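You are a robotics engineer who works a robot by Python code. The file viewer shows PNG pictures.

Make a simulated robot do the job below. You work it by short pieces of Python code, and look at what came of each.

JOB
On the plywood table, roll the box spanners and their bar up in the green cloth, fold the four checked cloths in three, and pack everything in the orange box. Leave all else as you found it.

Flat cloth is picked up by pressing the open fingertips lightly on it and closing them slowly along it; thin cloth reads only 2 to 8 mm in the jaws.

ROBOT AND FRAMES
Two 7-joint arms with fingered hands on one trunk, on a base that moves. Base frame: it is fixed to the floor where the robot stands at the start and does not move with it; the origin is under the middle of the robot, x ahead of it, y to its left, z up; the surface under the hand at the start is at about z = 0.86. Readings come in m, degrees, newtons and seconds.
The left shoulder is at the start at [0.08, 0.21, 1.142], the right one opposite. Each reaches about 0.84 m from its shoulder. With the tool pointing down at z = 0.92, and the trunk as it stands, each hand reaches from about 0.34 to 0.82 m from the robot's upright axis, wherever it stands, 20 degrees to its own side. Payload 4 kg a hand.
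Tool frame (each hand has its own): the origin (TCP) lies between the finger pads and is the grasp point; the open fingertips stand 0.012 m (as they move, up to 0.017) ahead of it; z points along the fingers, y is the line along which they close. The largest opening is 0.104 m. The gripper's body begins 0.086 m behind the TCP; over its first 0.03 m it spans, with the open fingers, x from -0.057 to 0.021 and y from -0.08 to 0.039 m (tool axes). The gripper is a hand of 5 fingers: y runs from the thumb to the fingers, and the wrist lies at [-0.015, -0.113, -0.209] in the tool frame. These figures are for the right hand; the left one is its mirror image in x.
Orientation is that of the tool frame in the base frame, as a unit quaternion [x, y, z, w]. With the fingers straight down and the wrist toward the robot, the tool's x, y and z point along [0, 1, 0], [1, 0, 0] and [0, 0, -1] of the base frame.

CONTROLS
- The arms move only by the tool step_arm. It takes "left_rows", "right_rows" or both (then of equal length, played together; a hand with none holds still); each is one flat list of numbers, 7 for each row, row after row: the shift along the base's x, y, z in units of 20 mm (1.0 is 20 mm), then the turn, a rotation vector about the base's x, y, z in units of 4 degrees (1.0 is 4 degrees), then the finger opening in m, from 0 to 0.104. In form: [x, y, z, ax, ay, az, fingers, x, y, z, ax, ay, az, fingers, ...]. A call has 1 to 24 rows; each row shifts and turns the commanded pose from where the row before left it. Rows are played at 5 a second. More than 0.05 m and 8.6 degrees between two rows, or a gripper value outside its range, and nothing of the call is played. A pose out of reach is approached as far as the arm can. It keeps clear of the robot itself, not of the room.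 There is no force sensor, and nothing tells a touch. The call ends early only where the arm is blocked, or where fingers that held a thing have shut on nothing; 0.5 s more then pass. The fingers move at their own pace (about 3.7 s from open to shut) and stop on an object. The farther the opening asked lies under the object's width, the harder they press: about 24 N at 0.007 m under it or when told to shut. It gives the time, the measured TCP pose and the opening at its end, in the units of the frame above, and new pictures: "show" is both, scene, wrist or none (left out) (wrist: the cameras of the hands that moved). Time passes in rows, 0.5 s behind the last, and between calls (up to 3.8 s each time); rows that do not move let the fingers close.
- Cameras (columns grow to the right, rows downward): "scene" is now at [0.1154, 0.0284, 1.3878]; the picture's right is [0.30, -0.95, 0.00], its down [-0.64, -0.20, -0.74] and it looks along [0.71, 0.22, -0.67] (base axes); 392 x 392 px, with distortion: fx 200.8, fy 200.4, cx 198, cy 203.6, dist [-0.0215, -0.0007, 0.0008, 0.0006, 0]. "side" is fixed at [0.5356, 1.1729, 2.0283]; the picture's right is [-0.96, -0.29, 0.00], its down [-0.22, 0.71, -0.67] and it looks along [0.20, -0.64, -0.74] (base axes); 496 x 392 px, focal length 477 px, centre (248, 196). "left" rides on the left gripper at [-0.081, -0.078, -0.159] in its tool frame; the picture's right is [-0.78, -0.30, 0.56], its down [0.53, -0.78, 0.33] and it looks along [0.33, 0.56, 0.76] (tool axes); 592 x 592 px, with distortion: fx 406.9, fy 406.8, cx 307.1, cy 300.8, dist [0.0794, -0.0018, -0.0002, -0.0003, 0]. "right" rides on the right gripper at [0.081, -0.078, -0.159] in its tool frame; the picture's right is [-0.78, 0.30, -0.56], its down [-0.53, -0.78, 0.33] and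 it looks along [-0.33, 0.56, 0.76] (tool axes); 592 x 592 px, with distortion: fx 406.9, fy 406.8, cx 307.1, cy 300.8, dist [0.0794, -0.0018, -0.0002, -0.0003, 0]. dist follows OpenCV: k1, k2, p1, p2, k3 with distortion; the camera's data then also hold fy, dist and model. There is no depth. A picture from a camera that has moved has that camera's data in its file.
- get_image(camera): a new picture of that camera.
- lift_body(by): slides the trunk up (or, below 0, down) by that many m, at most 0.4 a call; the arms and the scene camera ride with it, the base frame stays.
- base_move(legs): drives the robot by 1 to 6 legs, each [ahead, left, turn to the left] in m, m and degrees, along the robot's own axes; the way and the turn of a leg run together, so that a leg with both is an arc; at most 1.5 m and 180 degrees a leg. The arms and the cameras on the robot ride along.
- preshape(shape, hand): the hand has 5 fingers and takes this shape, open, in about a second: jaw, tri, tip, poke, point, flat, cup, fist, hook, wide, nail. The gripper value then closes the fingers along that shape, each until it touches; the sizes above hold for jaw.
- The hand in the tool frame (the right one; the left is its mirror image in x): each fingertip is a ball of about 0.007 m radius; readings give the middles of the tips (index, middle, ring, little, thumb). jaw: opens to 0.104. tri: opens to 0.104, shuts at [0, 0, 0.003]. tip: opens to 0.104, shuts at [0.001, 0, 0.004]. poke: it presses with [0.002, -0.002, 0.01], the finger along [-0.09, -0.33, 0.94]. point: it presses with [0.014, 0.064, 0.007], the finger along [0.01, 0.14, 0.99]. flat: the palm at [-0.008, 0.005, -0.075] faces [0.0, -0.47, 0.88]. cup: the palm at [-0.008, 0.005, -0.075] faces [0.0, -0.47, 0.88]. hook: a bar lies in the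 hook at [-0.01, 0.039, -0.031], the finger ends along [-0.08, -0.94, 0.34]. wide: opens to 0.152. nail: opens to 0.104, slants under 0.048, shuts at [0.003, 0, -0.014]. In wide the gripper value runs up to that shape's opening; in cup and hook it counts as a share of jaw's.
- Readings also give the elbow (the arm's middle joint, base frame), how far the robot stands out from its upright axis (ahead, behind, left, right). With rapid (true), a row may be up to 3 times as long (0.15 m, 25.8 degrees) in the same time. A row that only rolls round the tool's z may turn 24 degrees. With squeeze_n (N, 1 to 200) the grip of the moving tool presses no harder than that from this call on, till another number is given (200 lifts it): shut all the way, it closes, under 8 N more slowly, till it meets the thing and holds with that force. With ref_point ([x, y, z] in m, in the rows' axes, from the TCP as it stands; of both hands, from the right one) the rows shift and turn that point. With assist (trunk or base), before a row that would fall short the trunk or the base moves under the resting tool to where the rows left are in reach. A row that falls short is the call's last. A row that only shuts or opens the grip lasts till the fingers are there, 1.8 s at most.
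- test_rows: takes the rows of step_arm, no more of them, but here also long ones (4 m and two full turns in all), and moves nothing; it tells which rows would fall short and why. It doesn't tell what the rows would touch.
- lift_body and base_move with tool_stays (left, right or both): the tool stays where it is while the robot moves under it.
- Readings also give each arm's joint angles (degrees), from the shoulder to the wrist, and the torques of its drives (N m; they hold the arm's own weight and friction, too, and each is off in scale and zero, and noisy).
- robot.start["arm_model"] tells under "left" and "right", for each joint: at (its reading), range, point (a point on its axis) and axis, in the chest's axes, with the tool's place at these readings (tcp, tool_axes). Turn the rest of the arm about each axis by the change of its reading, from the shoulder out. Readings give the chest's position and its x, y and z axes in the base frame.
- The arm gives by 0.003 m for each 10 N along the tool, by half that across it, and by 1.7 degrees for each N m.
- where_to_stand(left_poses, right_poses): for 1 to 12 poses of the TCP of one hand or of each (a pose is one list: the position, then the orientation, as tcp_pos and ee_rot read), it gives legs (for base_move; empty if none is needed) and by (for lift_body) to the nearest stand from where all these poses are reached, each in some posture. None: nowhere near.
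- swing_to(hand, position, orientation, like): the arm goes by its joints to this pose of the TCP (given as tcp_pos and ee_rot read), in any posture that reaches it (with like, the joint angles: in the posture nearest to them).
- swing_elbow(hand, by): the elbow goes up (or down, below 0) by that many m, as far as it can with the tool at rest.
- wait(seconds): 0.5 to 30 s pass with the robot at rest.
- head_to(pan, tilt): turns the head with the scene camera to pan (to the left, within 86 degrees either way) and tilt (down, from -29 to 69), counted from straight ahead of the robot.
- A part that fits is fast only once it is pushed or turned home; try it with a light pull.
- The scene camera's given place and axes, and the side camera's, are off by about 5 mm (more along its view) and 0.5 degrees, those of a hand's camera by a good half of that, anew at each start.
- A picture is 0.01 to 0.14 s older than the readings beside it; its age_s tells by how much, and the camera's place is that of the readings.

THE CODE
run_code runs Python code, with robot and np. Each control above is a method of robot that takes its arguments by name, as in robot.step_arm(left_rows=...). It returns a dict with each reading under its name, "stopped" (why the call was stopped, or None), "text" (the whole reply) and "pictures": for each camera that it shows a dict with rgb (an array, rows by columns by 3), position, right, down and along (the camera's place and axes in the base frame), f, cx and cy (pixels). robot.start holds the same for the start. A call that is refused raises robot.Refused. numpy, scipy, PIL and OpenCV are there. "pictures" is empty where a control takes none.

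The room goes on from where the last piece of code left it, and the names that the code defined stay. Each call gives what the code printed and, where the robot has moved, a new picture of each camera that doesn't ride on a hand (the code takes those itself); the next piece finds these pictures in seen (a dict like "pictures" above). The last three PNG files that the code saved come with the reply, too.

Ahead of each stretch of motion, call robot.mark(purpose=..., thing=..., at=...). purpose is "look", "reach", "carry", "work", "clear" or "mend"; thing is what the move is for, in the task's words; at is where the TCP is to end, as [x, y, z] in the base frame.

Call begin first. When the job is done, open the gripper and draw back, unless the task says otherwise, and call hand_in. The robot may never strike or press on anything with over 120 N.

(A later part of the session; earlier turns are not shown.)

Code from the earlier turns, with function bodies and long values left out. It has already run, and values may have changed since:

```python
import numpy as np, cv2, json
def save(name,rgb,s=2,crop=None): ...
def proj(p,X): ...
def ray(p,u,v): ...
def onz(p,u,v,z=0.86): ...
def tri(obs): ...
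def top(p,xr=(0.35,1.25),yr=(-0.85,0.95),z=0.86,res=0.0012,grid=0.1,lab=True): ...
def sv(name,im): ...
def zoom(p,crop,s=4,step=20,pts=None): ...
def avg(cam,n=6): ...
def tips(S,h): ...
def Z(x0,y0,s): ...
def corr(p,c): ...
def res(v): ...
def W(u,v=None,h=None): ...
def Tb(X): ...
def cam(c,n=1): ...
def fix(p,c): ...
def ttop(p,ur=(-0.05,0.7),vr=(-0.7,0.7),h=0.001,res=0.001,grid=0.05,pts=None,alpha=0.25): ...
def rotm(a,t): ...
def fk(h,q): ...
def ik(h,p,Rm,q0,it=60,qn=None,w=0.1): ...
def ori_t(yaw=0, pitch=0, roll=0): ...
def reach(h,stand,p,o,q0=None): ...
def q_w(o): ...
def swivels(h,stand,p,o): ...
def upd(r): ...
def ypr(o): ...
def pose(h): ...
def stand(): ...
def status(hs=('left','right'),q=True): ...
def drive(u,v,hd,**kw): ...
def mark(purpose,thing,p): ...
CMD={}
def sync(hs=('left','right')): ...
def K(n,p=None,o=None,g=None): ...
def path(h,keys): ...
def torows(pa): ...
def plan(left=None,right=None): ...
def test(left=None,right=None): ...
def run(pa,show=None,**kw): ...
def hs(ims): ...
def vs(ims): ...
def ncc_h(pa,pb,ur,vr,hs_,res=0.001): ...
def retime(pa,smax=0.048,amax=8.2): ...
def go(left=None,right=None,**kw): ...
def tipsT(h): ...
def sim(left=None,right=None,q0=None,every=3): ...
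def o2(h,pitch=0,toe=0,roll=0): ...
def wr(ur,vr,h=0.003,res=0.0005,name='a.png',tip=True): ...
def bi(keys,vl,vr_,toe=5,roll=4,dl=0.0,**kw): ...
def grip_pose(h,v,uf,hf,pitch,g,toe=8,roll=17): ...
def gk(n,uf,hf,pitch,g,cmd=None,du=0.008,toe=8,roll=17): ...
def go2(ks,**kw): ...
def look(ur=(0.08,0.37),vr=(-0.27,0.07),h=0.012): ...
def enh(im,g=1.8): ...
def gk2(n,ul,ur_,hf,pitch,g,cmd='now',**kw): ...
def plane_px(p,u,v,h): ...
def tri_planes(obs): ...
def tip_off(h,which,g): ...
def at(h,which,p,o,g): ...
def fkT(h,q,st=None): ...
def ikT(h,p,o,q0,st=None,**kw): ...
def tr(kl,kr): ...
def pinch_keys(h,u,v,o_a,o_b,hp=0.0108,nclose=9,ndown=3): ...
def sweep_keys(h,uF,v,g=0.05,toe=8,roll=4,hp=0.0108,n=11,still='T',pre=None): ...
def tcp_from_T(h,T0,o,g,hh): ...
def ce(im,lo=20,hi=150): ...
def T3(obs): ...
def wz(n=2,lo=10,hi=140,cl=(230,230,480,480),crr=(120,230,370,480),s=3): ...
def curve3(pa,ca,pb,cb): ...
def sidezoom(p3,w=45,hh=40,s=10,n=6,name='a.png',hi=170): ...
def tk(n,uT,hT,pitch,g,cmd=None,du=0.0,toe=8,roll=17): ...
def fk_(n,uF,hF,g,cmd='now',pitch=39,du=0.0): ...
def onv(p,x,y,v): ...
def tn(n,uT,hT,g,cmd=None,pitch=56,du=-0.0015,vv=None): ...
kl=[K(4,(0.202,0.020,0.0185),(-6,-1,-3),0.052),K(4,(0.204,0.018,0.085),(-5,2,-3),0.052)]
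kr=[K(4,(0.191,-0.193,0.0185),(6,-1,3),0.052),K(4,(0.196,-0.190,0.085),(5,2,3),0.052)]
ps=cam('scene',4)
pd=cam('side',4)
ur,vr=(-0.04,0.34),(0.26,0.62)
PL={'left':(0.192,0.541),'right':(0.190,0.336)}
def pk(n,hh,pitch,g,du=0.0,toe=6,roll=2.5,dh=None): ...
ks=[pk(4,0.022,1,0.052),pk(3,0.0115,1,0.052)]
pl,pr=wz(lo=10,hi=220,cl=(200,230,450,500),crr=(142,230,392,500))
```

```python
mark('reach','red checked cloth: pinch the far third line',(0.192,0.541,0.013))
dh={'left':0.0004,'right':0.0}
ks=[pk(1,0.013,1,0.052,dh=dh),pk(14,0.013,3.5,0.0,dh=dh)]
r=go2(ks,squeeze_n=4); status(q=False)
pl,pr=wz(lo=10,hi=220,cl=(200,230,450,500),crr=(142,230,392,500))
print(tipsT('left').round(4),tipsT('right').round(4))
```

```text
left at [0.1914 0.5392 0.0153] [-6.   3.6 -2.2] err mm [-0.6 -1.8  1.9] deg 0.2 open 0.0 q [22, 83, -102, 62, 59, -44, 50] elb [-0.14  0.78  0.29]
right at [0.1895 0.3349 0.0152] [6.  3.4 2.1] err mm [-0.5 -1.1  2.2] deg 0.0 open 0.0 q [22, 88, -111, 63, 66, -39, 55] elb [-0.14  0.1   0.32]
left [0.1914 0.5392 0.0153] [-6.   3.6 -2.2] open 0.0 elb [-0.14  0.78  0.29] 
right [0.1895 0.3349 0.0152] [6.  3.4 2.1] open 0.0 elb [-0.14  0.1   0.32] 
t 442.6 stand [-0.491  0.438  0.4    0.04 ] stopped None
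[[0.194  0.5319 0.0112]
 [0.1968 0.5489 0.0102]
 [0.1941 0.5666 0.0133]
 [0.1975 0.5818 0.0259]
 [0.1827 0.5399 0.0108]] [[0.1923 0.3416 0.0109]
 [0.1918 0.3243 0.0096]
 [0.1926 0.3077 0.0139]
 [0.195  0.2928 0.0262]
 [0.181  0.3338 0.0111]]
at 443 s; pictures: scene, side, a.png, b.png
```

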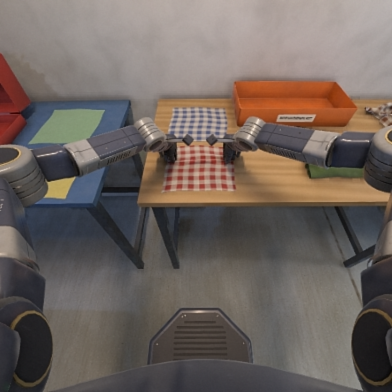

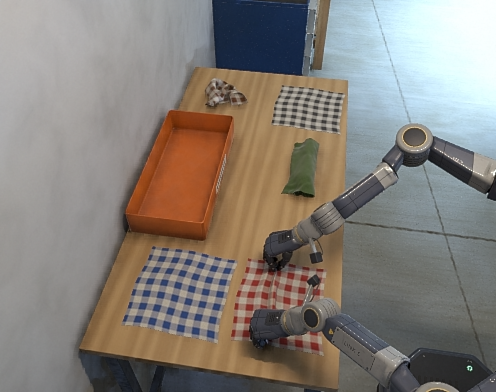

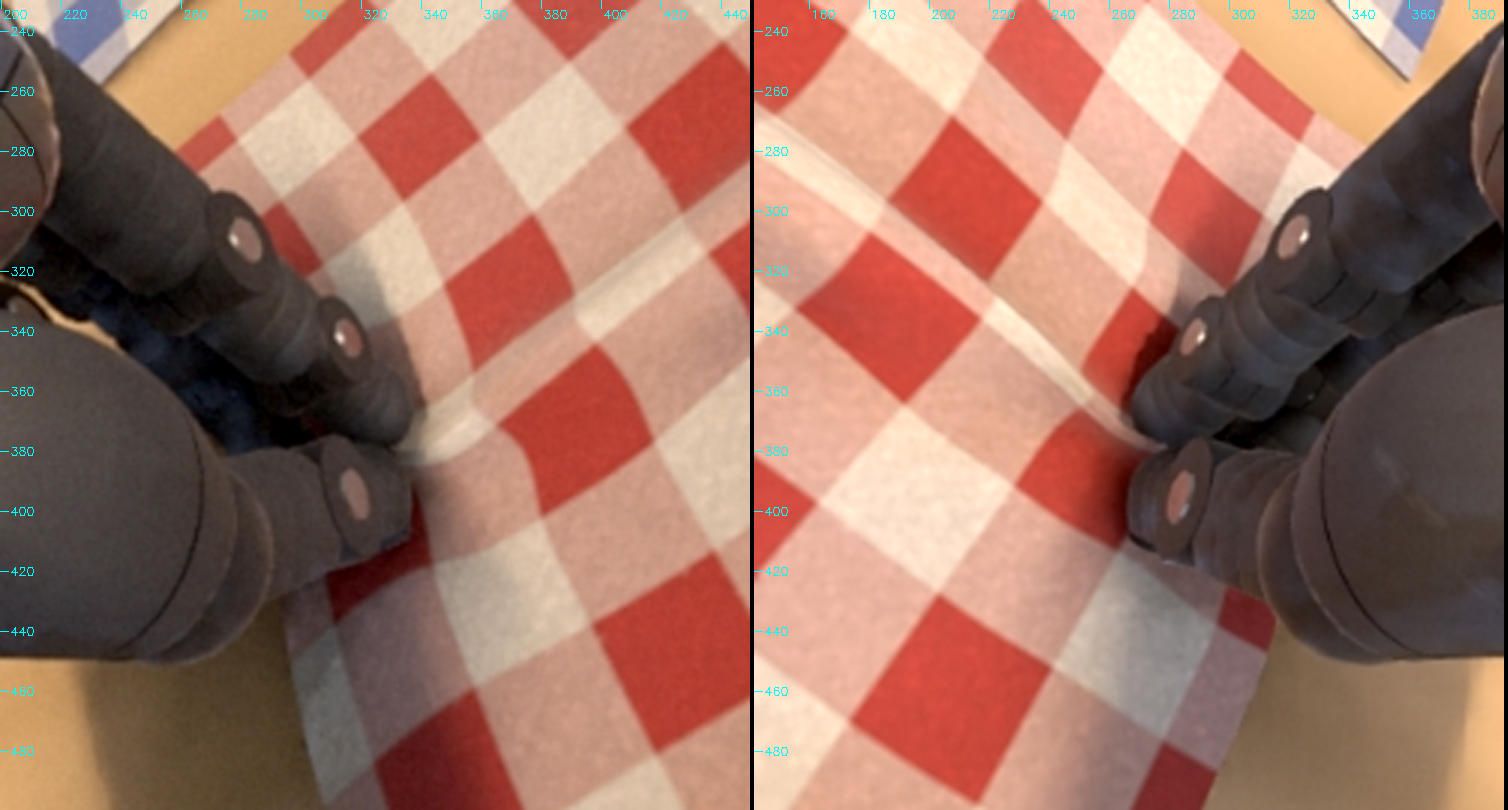

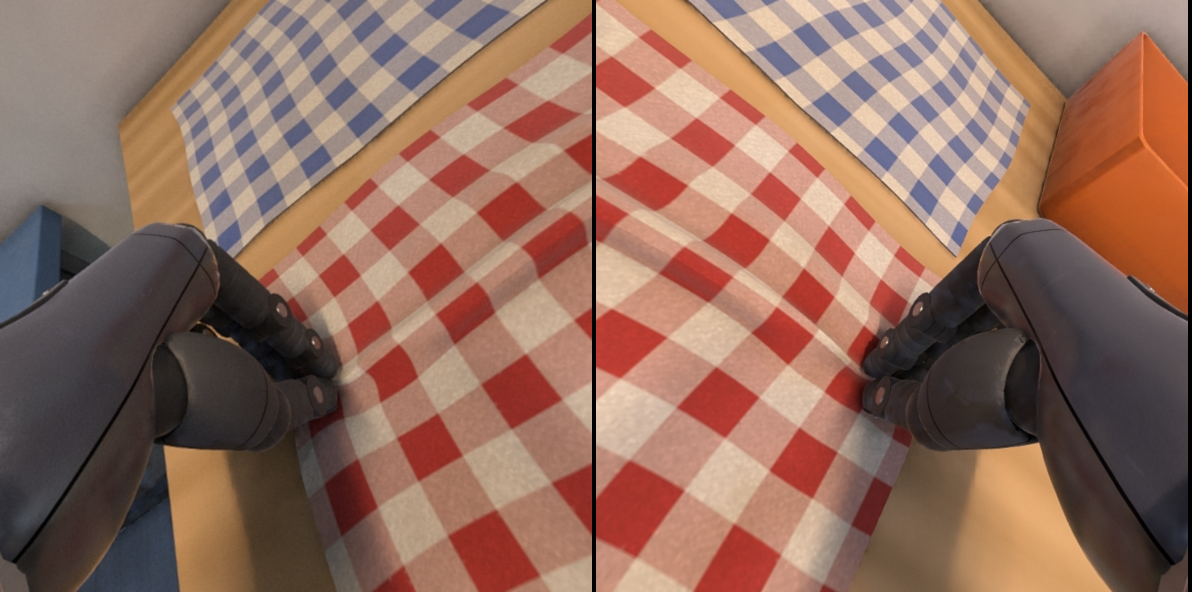

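```python
ps=cam('scene',4); pd=cam('side',4)
ur,vr=(-0.04,0.34),(0.26,0.62)
sv('b.png',hs([ttop(ps,ur,vr,0.002,0.0006,0.05,alpha=0.2),ttop(pd,ur,vr,0.002,0.0006,0.05,alpha=0.2)]))
ur=(0.10,0.32)
pts=np.vstack([tipsT('left')[[0,1,4]],tipsT('right')[[0,1,4]]])
sv('c.png',hs([ttop(pl,ur,(0.40,0.60),0.002,0.0003,0.02,alpha=0.2,pts=pts),ttop(pr,ur,(0.28,0.48),0.002,0.0003,0.02,alpha=0.2,pts=pts)]))
```

```text
at 443 s; pictures: b.png, c.png
```

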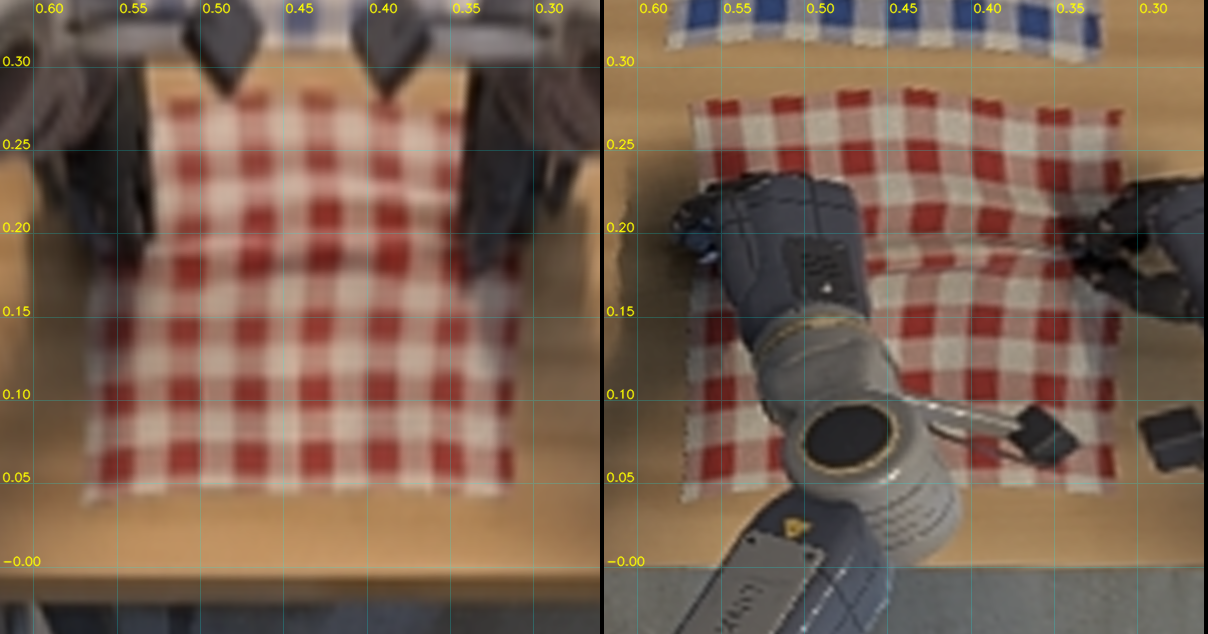

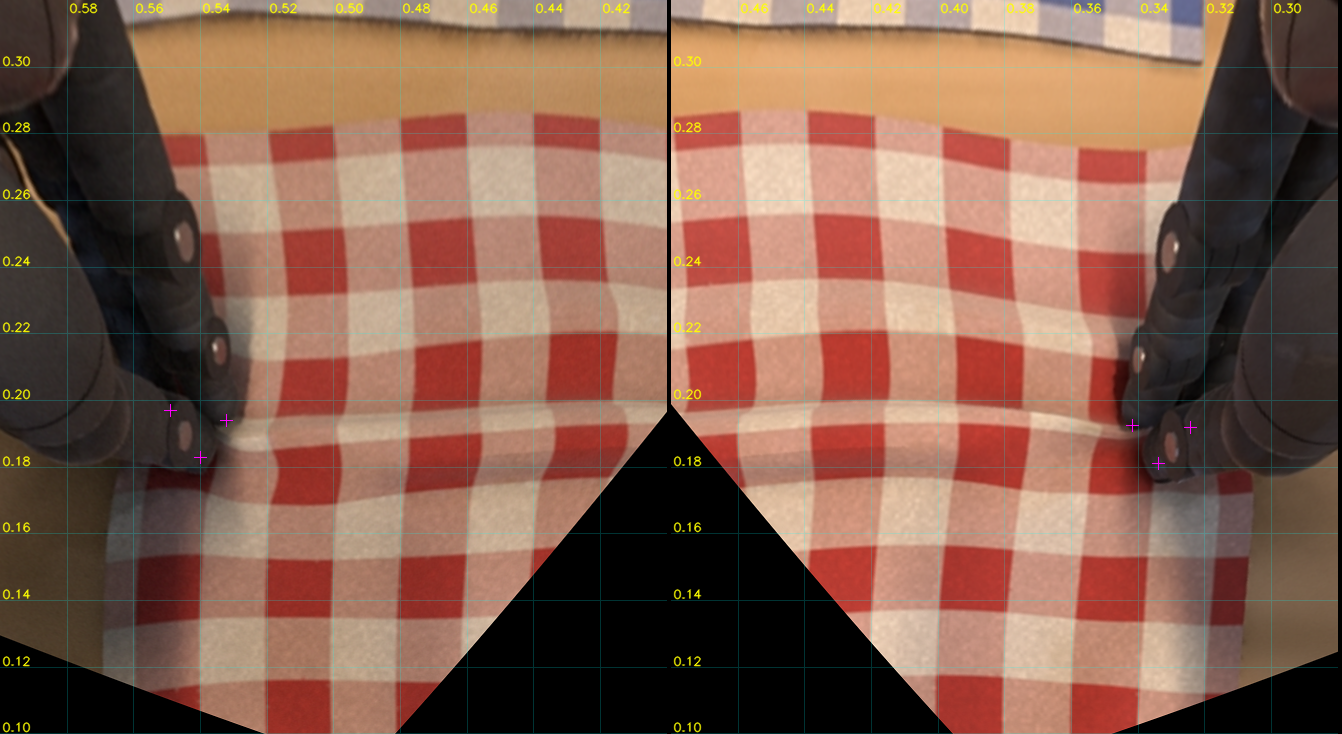

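```python
def ak(n,which,U,hh,pitch,g,cmd=None,toe=6,roll=2.5):
    """digit 'which' at u=U[h], TCP at height hh (or dict), v from PL"""
    out={}
    for h in PL:
        o=o2(h,pitch,toe,roll); p=at(h,which,(U[h],0,0),o,g); p[1]=PL[h][1]; p[2]=hh[h] if isinstance(hh,dict) else hh
        out[h]=K(n,p,o,(g,) if cmd is None else (g if cmd=='now' else cmd))
    return out
UT={'left':0.1835,'right':0.182}
mark('mend','red checked cloth: pinch the far third line',(0.217,0.541,0.0135))
ks=[ak(2,'T',UT,0.0160,9,0.008,cmd=0.03),ak(4,'T',UT,0.0165,8,0.029,cmd=0.03),ak(2,'T',UT,0.0130,1.5,0.029,cmd=0.03)]
r=go2(ks,squeeze_n=10); status(q=False)
pl,pr=wz(lo=10,hi=220,cl=(200,230,450,500),crr=(142,230,392,500))
print(tipsT('left').round(4),tipsT('right').round(4))
pts=np.vstack([tipsT('left')[[0,1,4]],tipsT('right')[[0,1,4]]])
sv('c.png',hs([ttop(pl,ur,(0.40,0.60),0.002,0.0003,0.02,alpha=0.2,pts=pts),ttop(pr,ur,(0.28,0.48),0.002,0.0003,0.02,alpha=0.2,pts=pts)]))
```

```text
left at [0.2039 0.5395 0.0142] [-6.1  1.4 -2.5] err mm [-0.9 -1.5  1.2] deg 0.2 open 0.0302 q [19, 83, -101, 55, 66, -44, 44] elb [-0.14  0.77  0.29]
right at [0.2028 0.335  0.0142] [6.  1.4 2.4] err mm [-0.5 -1.   1.2] deg 0.1 open 0.0295 q [19, 89, -112, 57, 74, -39, 48] elb [-0.13  0.12  0.32]
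left [0.2039 0.5395 0.0142] [-6.1  1.4 -2.5] open 0.0302 elb [-0.14  0.77  0.29] 
right [0.2028 0.335  0.0142] [6.  1.4 2.4] open 0.0295 elb [-0.13  0.12  0.32] 
t 444.8 stand [-0.491  0.438  0.3    0.037] stopped None
[[0.2253 0.5308 0.0108]
 [0.2276 0.5479 0.0104]
 [0.23   0.5651 0.014 ]
 [0.2327 0.5806 0.0251]
 [0.182  0.5417 0.011 ]] [[0.2239 0.3434 0.0107]
 [0.2261 0.3269 0.0104]
 [0.2271 0.3098 0.0137]
 [0.2305 0.2943 0.026 ]
 [0.1795 0.3321 0.0105]]
at 445 s; pictures: scene, side, a.png, b.png, c.png
```

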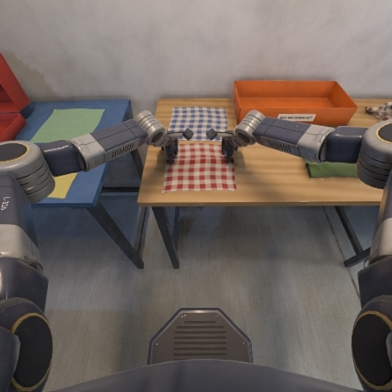

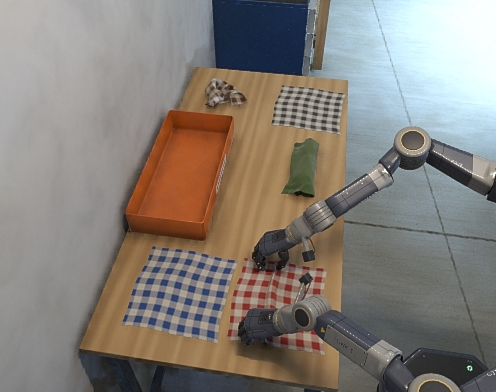

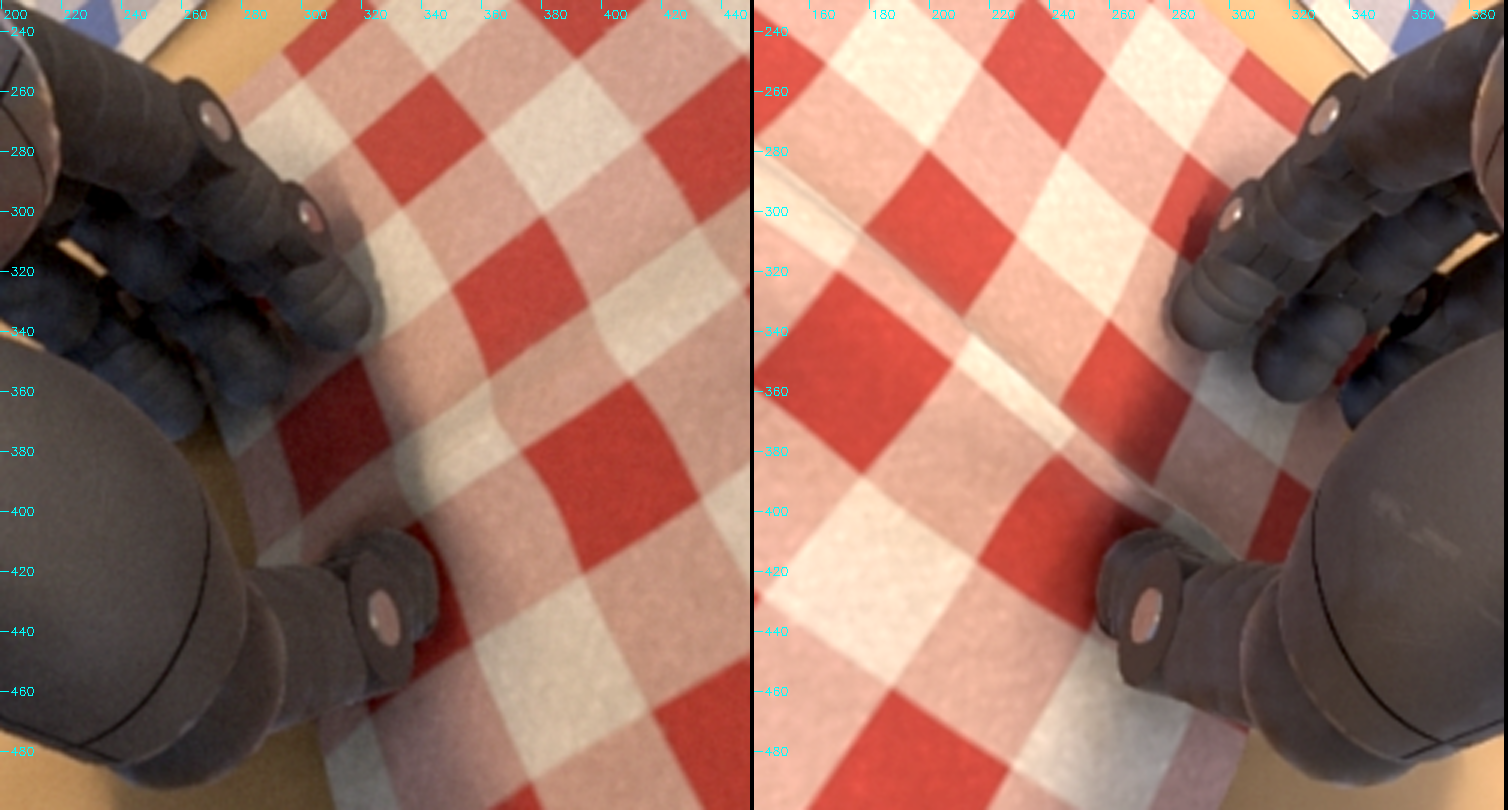

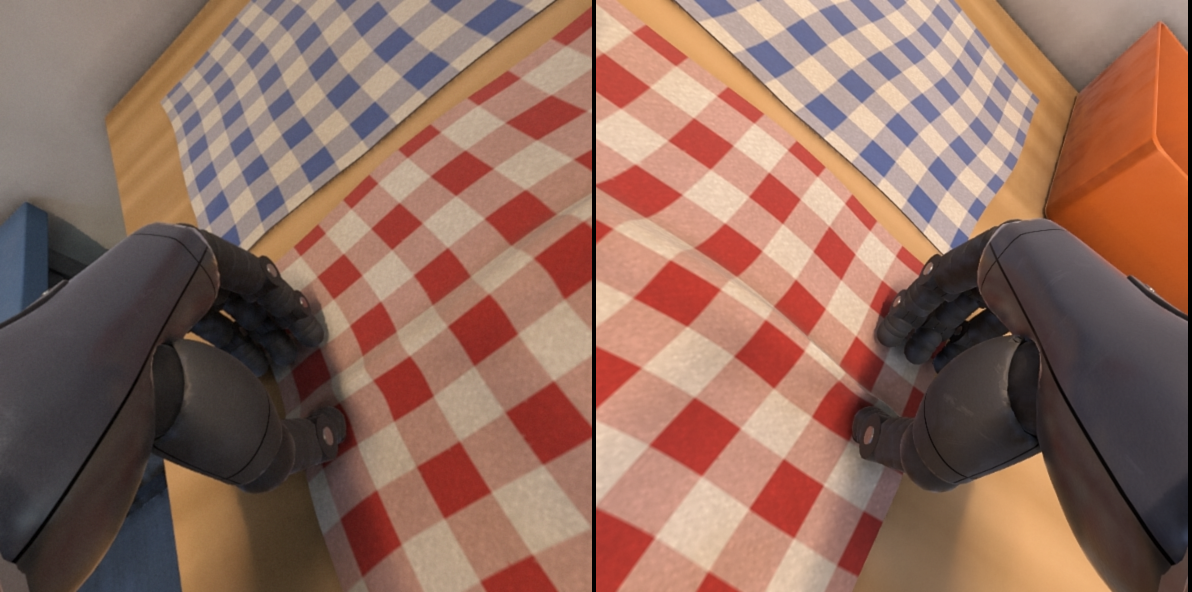

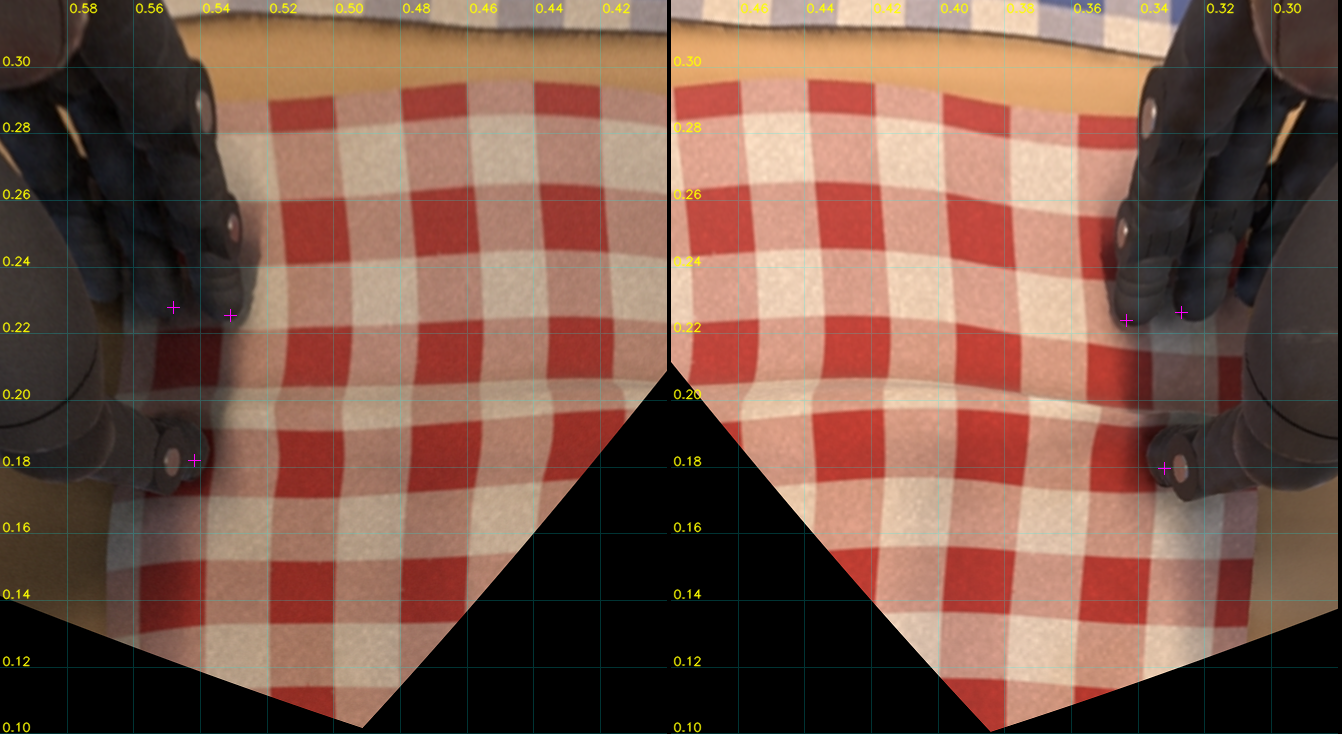

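```python
UF={'left':0.2263,'right':0.2248}
ks=[ak(8,'F',UF,0.0130,2.5,0.0),ak(3,'F',UF,0.0131,3.0,0.0,cmd='now')]
r=go2(ks,squeeze_n=4); status(q=False)
pl,pr=wz(lo=10,hi=220,cl=(200,230,450,500),crr=(142,230,392,500))
print(tipsT('left').round(4),tipsT('right').round(4))
pts=np.vstack([tipsT('left')[[0,1,4]],tipsT('right')[[0,1,4]]])
sv('c.png',hs([ttop(pl,ur,(0.40,0.60),0.002,0.0003,0.02,alpha=0.2,pts=pts),ttop(pr,ur,(0.28,0.48),0.002,0.0003,0.02,alpha=0.2,pts=pts)]))
```

```text
left at [0.2189 0.5391 0.014 ] [-6.   3.  -2.1] err mm [-0.3 -1.9  0.9] deg 0.1 open 0.008 q [18, 82, -100, 52, 66, -43, 42] elb [-0.13  0.76  0.28]
right at [0.2175 0.3343 0.0132] [5.9 2.6 2.2] err mm [-0.2 -1.7  0.1] deg 0.4 open 0.0135 q [17, 88, -111, 53, 74, -38, 46] elb [-0.13  0.12  0.31]
left [0.2189 0.5391 0.014 ] [-6.   3.  -2.1] open 0.008 elb [-0.13  0.76  0.28] 
right [0.2175 0.3343 0.0132] [5.9 2.6 2.2] open 0.0135 elb [-0.13  0.12  0.31] 
t 447.5 stand [-0.491  0.438  0.4    0.037] stopped None
[[0.2304 0.5318 0.0107]
 [0.2311 0.5492 0.0101]
 [0.2277 0.5659 0.0131]
 [0.2308 0.5813 0.0253]
 [0.2082 0.5404 0.0105]] [[0.2286 0.3417 0.0104]
 [0.2325 0.3252 0.0105]
 [0.2303 0.308  0.0128]
 [0.234  0.2924 0.0236]
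 [0.2078 0.3339 0.0112]]
at 448 s; pictures: scene, side, a.png, b.png, c.png
```

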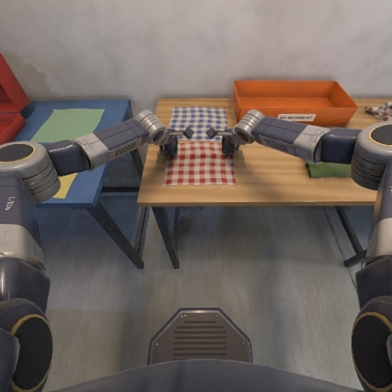

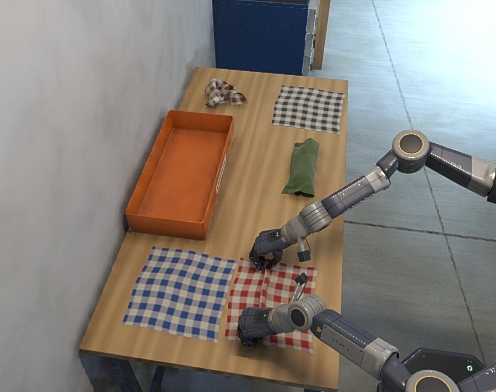

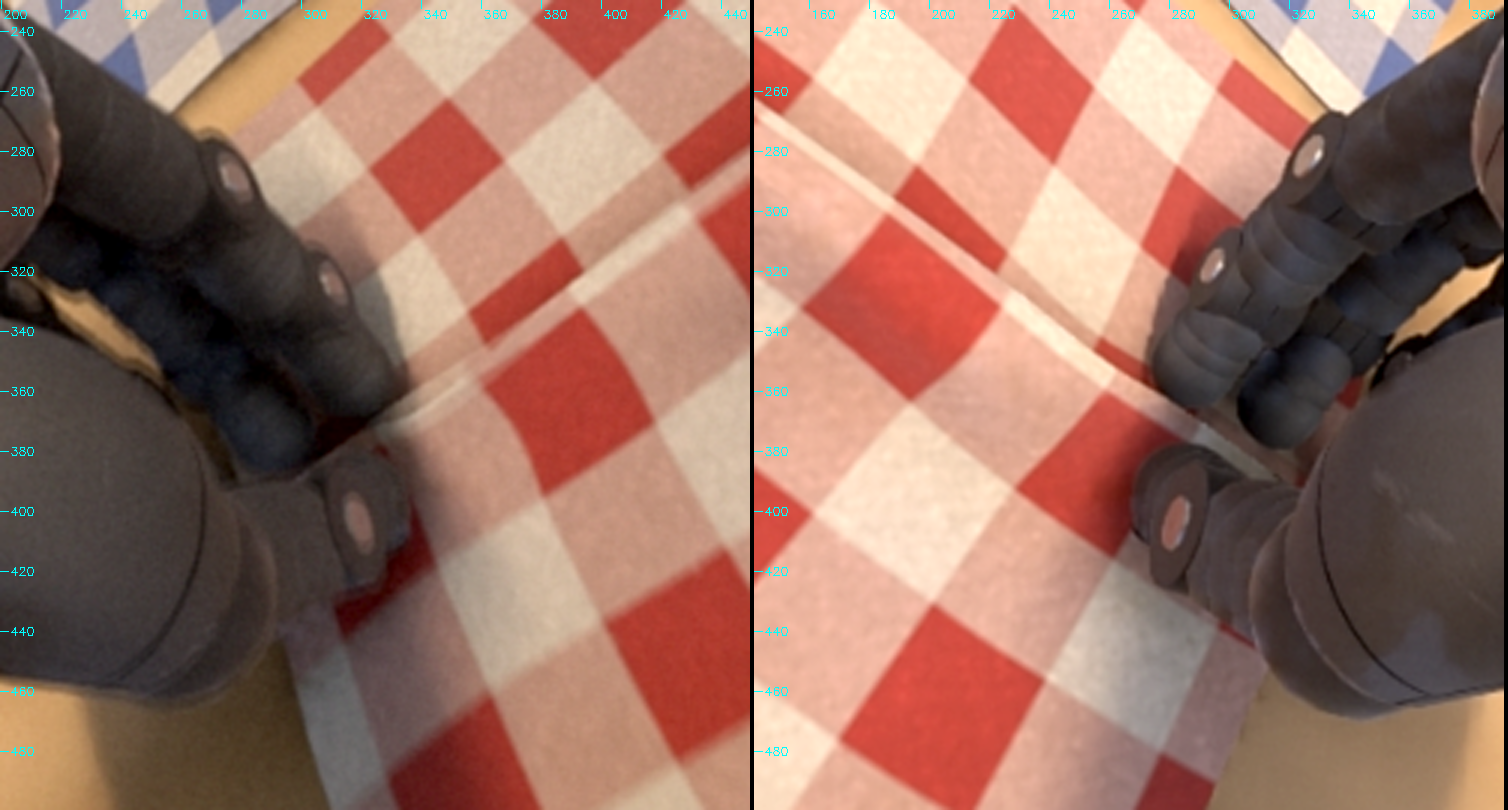

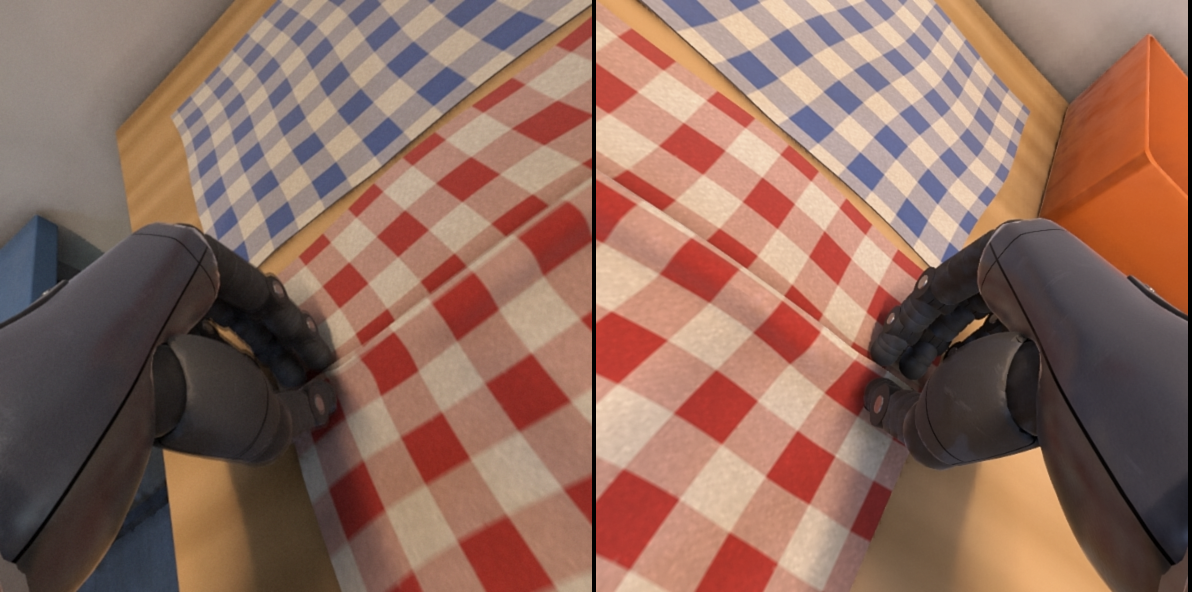

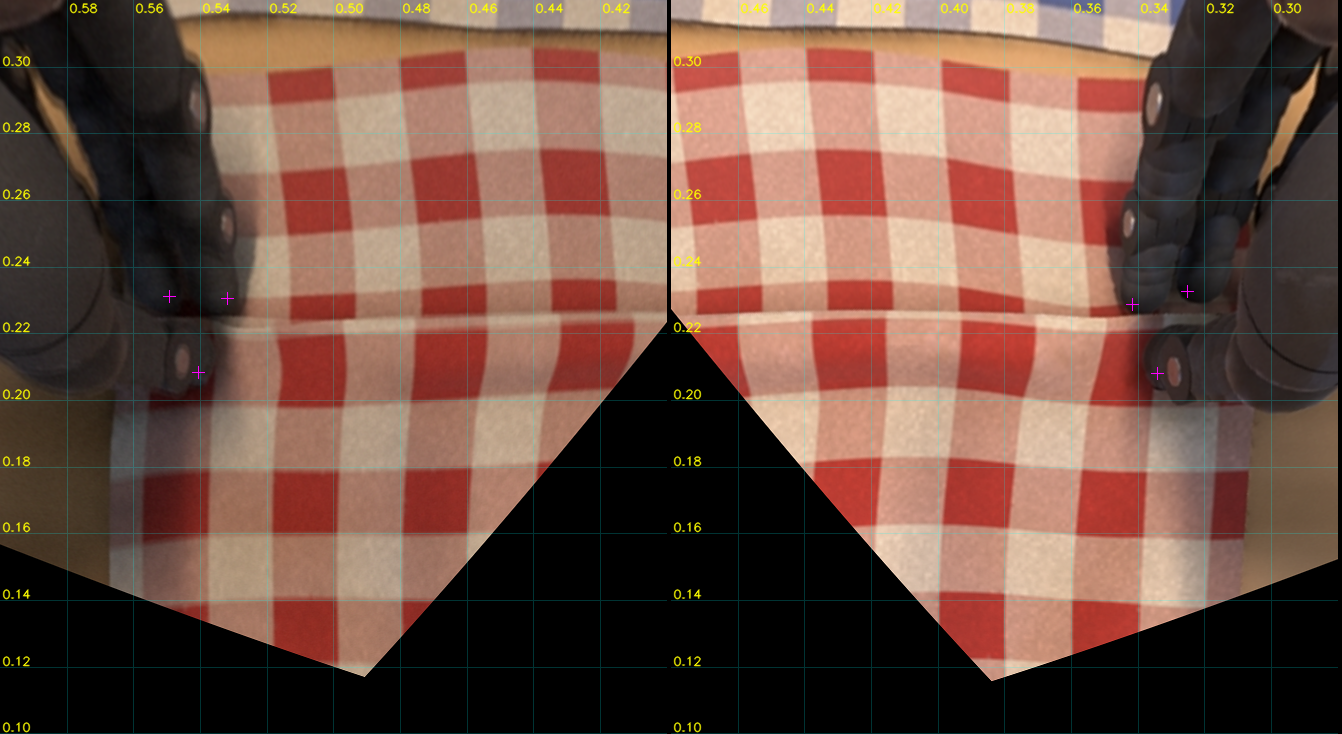

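```python
UT={'left':0.2105,'right':0.2095}
ks=[ak(1,'T',UT,0.0165,9,0.010,cmd=0.023),ak(3,'T',UT,0.0170,10,0.023,cmd=0.023),ak(2,'T',UT,0.0128,-1.5,0.023,cmd=0.023)]
print(tr([k['left'] for k in ks],[k['right'] for k in ks]))
r=go2(ks,squeeze_n=10); status(q=False)
pl,pr=wz(lo=10,hi=220,cl=(200,230,450,500),crr=(142,230,392,500))
print(tipsT('left').round(4),tipsT('right').round(4))
pts=np.vstack([tipsT('left')[[0,1,4]],tipsT('right')[[0,1,4]]])
sv('c.png',hs([ttop(pl,ur,(0.40,0.60),0.002,0.0003,0.02,alpha=0.2,pts=pts),ttop(pr,ur,(0.28,0.48),0.002,0.0003,0.02,alpha=0.2,pts=pts)]))
```

```text
(6, 'every row is in reach')
left at [0.2295 0.5395 0.0145] [-6.  -1.4 -2.8] err mm [ 0.6 -1.5  1.7] deg 0.2 open 0.021 q [13, 82, -98, 42, 75, -46, 32] elb [-0.13  0.74  0.29]
right at [0.2282 0.3345 0.0143] [ 6.2 -1.5  2.8] err mm [ 0.2 -1.5  1.5] deg 0.2 open 0.0225 q [14, 86, -108, 43, 84, -42, 33] elb [-0.12  0.14  0.31]
left [0.2295 0.5395 0.0145] [-6.  -1.4 -2.8] open 0.021 elb [-0.13  0.74  0.29] 
right [0.2282 0.3345 0.0143] [ 6.2 -1.5  2.8] open 0.0225 elb [-0.12  0.14  0.31] 
t 449.6 stand [-0.491  0.438  0.4    0.042] stopped None
[[0.2475 0.5316 0.0102]
 [0.2478 0.5487 0.0092]
 [0.2513 0.5654 0.0126]
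 [0.2551 0.5805 0.024 ]
 [0.2103 0.5411 0.0133]] [[0.2457 0.3428 0.0096]
 [0.2466 0.3255 0.0092]
 [0.2497 0.3096 0.013 ]
 [0.2539 0.2939 0.023 ]
 [0.2077 0.3313 0.0114]]
at 450 s; pictures: scene, side, a.png, b.png, c.png
```

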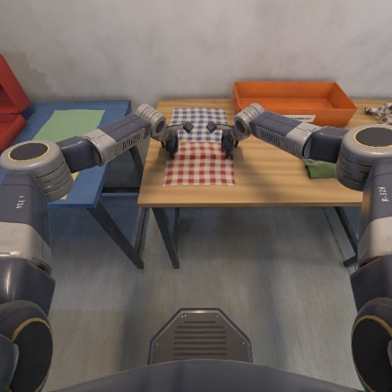

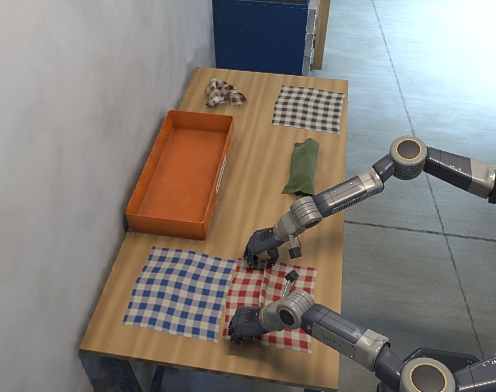

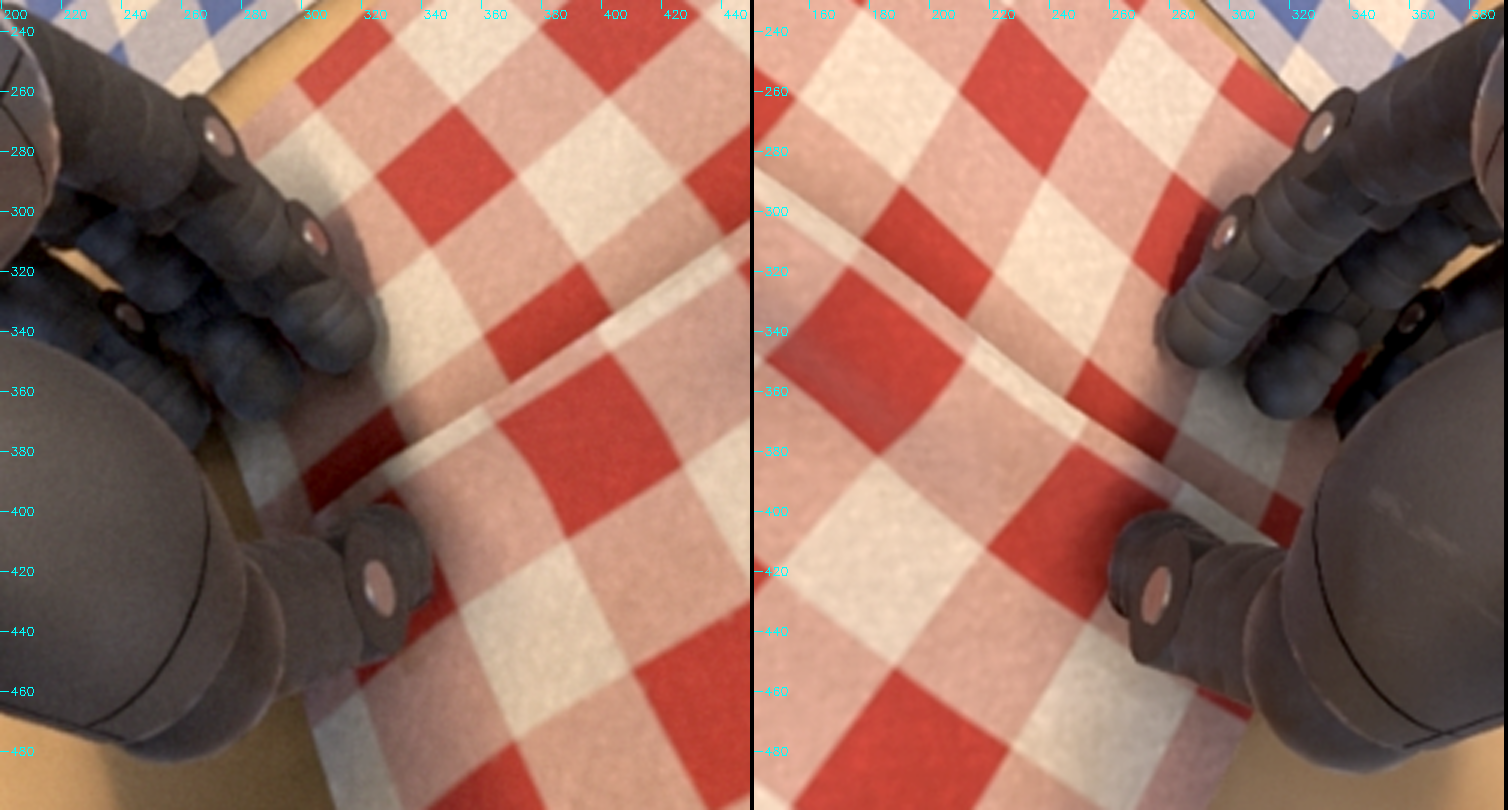

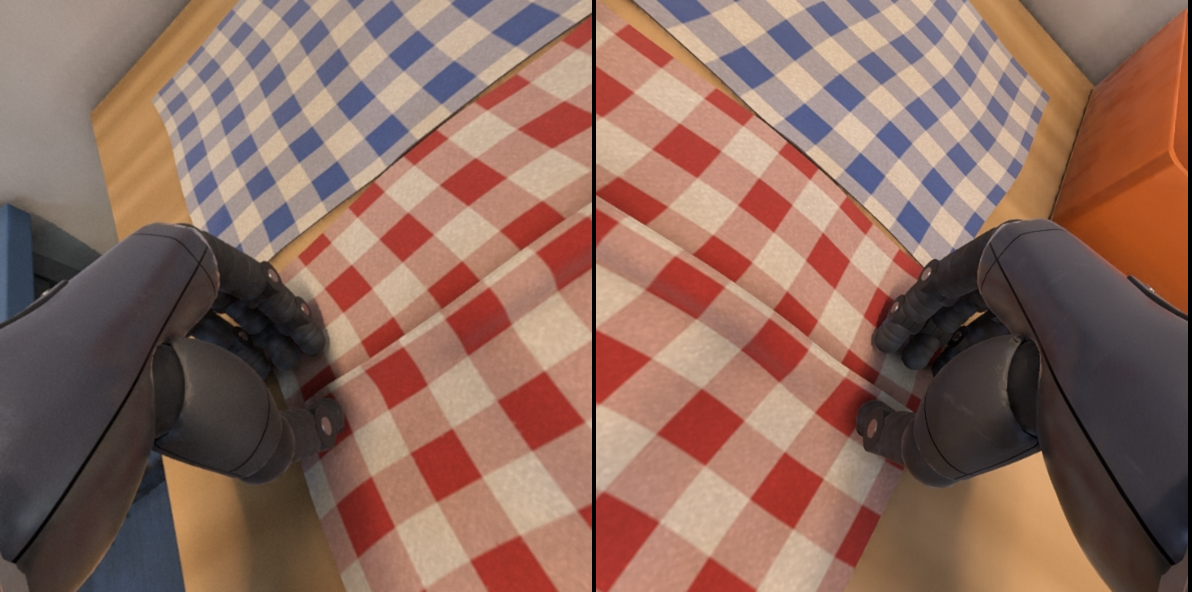

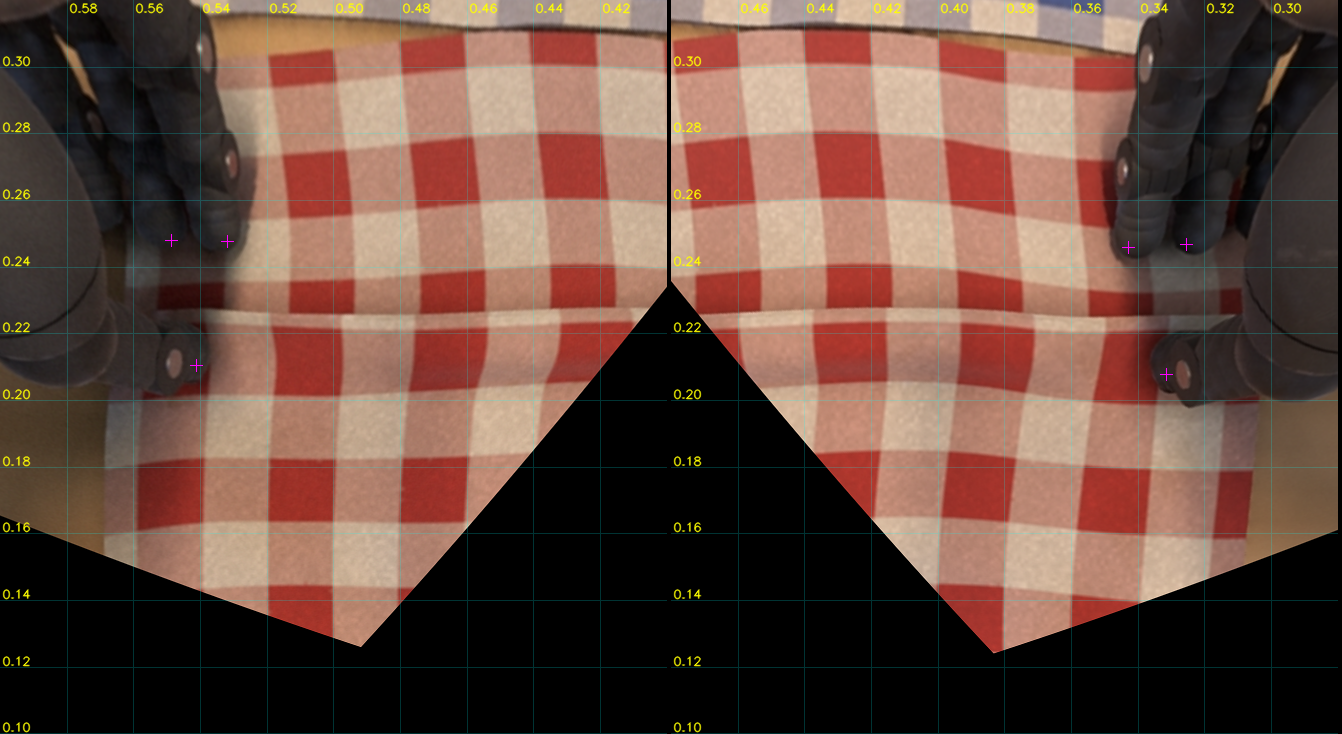

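```python
UF={'left':0.2470,'right':0.2460}
mark('mend','red checked cloth: smooth the pleat out',(0.212,0.541,0.0135))
ks=[ak(1,'F',UF,0.0128,1.5,0.022,cmd=0.022),ak(7,'F',UF,0.0126,1.0,0.057)]
r=go2(ks,squeeze_n=10); status(q=False)
pl,pr=wz(lo=10,hi=220,cl=(200,230,450,500),crr=(142,230,392,500))
print(tipsT('left').round(4),tipsT('right').round(4))
def tv(ur=(0.10,0.32),vl=None,vr=None,name='c.png'):
    pts=np.vstack([tipsT('left')[[0,1,4]],tipsT('right')[[0,1,4]]]); a,b=PL['left'][1],PL['right'][1]
    sv(name,hs([ttop(pl,ur,(a-0.14,a+0.06),0.002,0.0003,0.02,alpha=0.2,pts=pts),ttop(pr,ur,(b-0.06,b+0.14),0.002,0.0003,0.02,alpha=0.2,pts=pts)]))
tv()
```

```text
left at [0.2108 0.5394 0.0136] [-6.   0.9 -2.4] err mm [-0.9 -1.6  1. ] deg 0.1 open 0.0597 q [18, 83, -102, 52, 69, -44, 42] elb [-0.13  0.76  0.29]
right at [0.2094 0.3345 0.0132] [6.1 1.  2.5] err mm [-1.2 -1.5  0.6] deg 0.1 open 0.0597 q [17, 88, -113, 53, 78, -38, 44] elb [-0.13  0.12  0.32]
left [0.2108 0.5394 0.0136] [-6.   0.9 -2.4] open 0.0597 elb [-0.13  0.76  0.29] 
right [0.2094 0.3345 0.0132] [6.1 1.  2.5] open 0.0597 elb [-0.13  0.12  0.32] 
t 451.8 stand [-0.491  0.438  0.3    0.041] stopped None
[[0.2447 0.5294 0.0104]
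 [0.2476 0.5468 0.0099]
 [0.249  0.5643 0.0126]
 [0.2527 0.5788 0.0245]
 [0.1711 0.5427 0.0101]] [[0.242  0.3436 0.0104]
 [0.2492 0.3282 0.0103]
 [0.2452 0.3104 0.0131]
 [0.2485 0.2945 0.0242]
 [0.1686 0.3298 0.0098]]
at 453 s; pictures: scene, side, a.png, b.png, c.png
```

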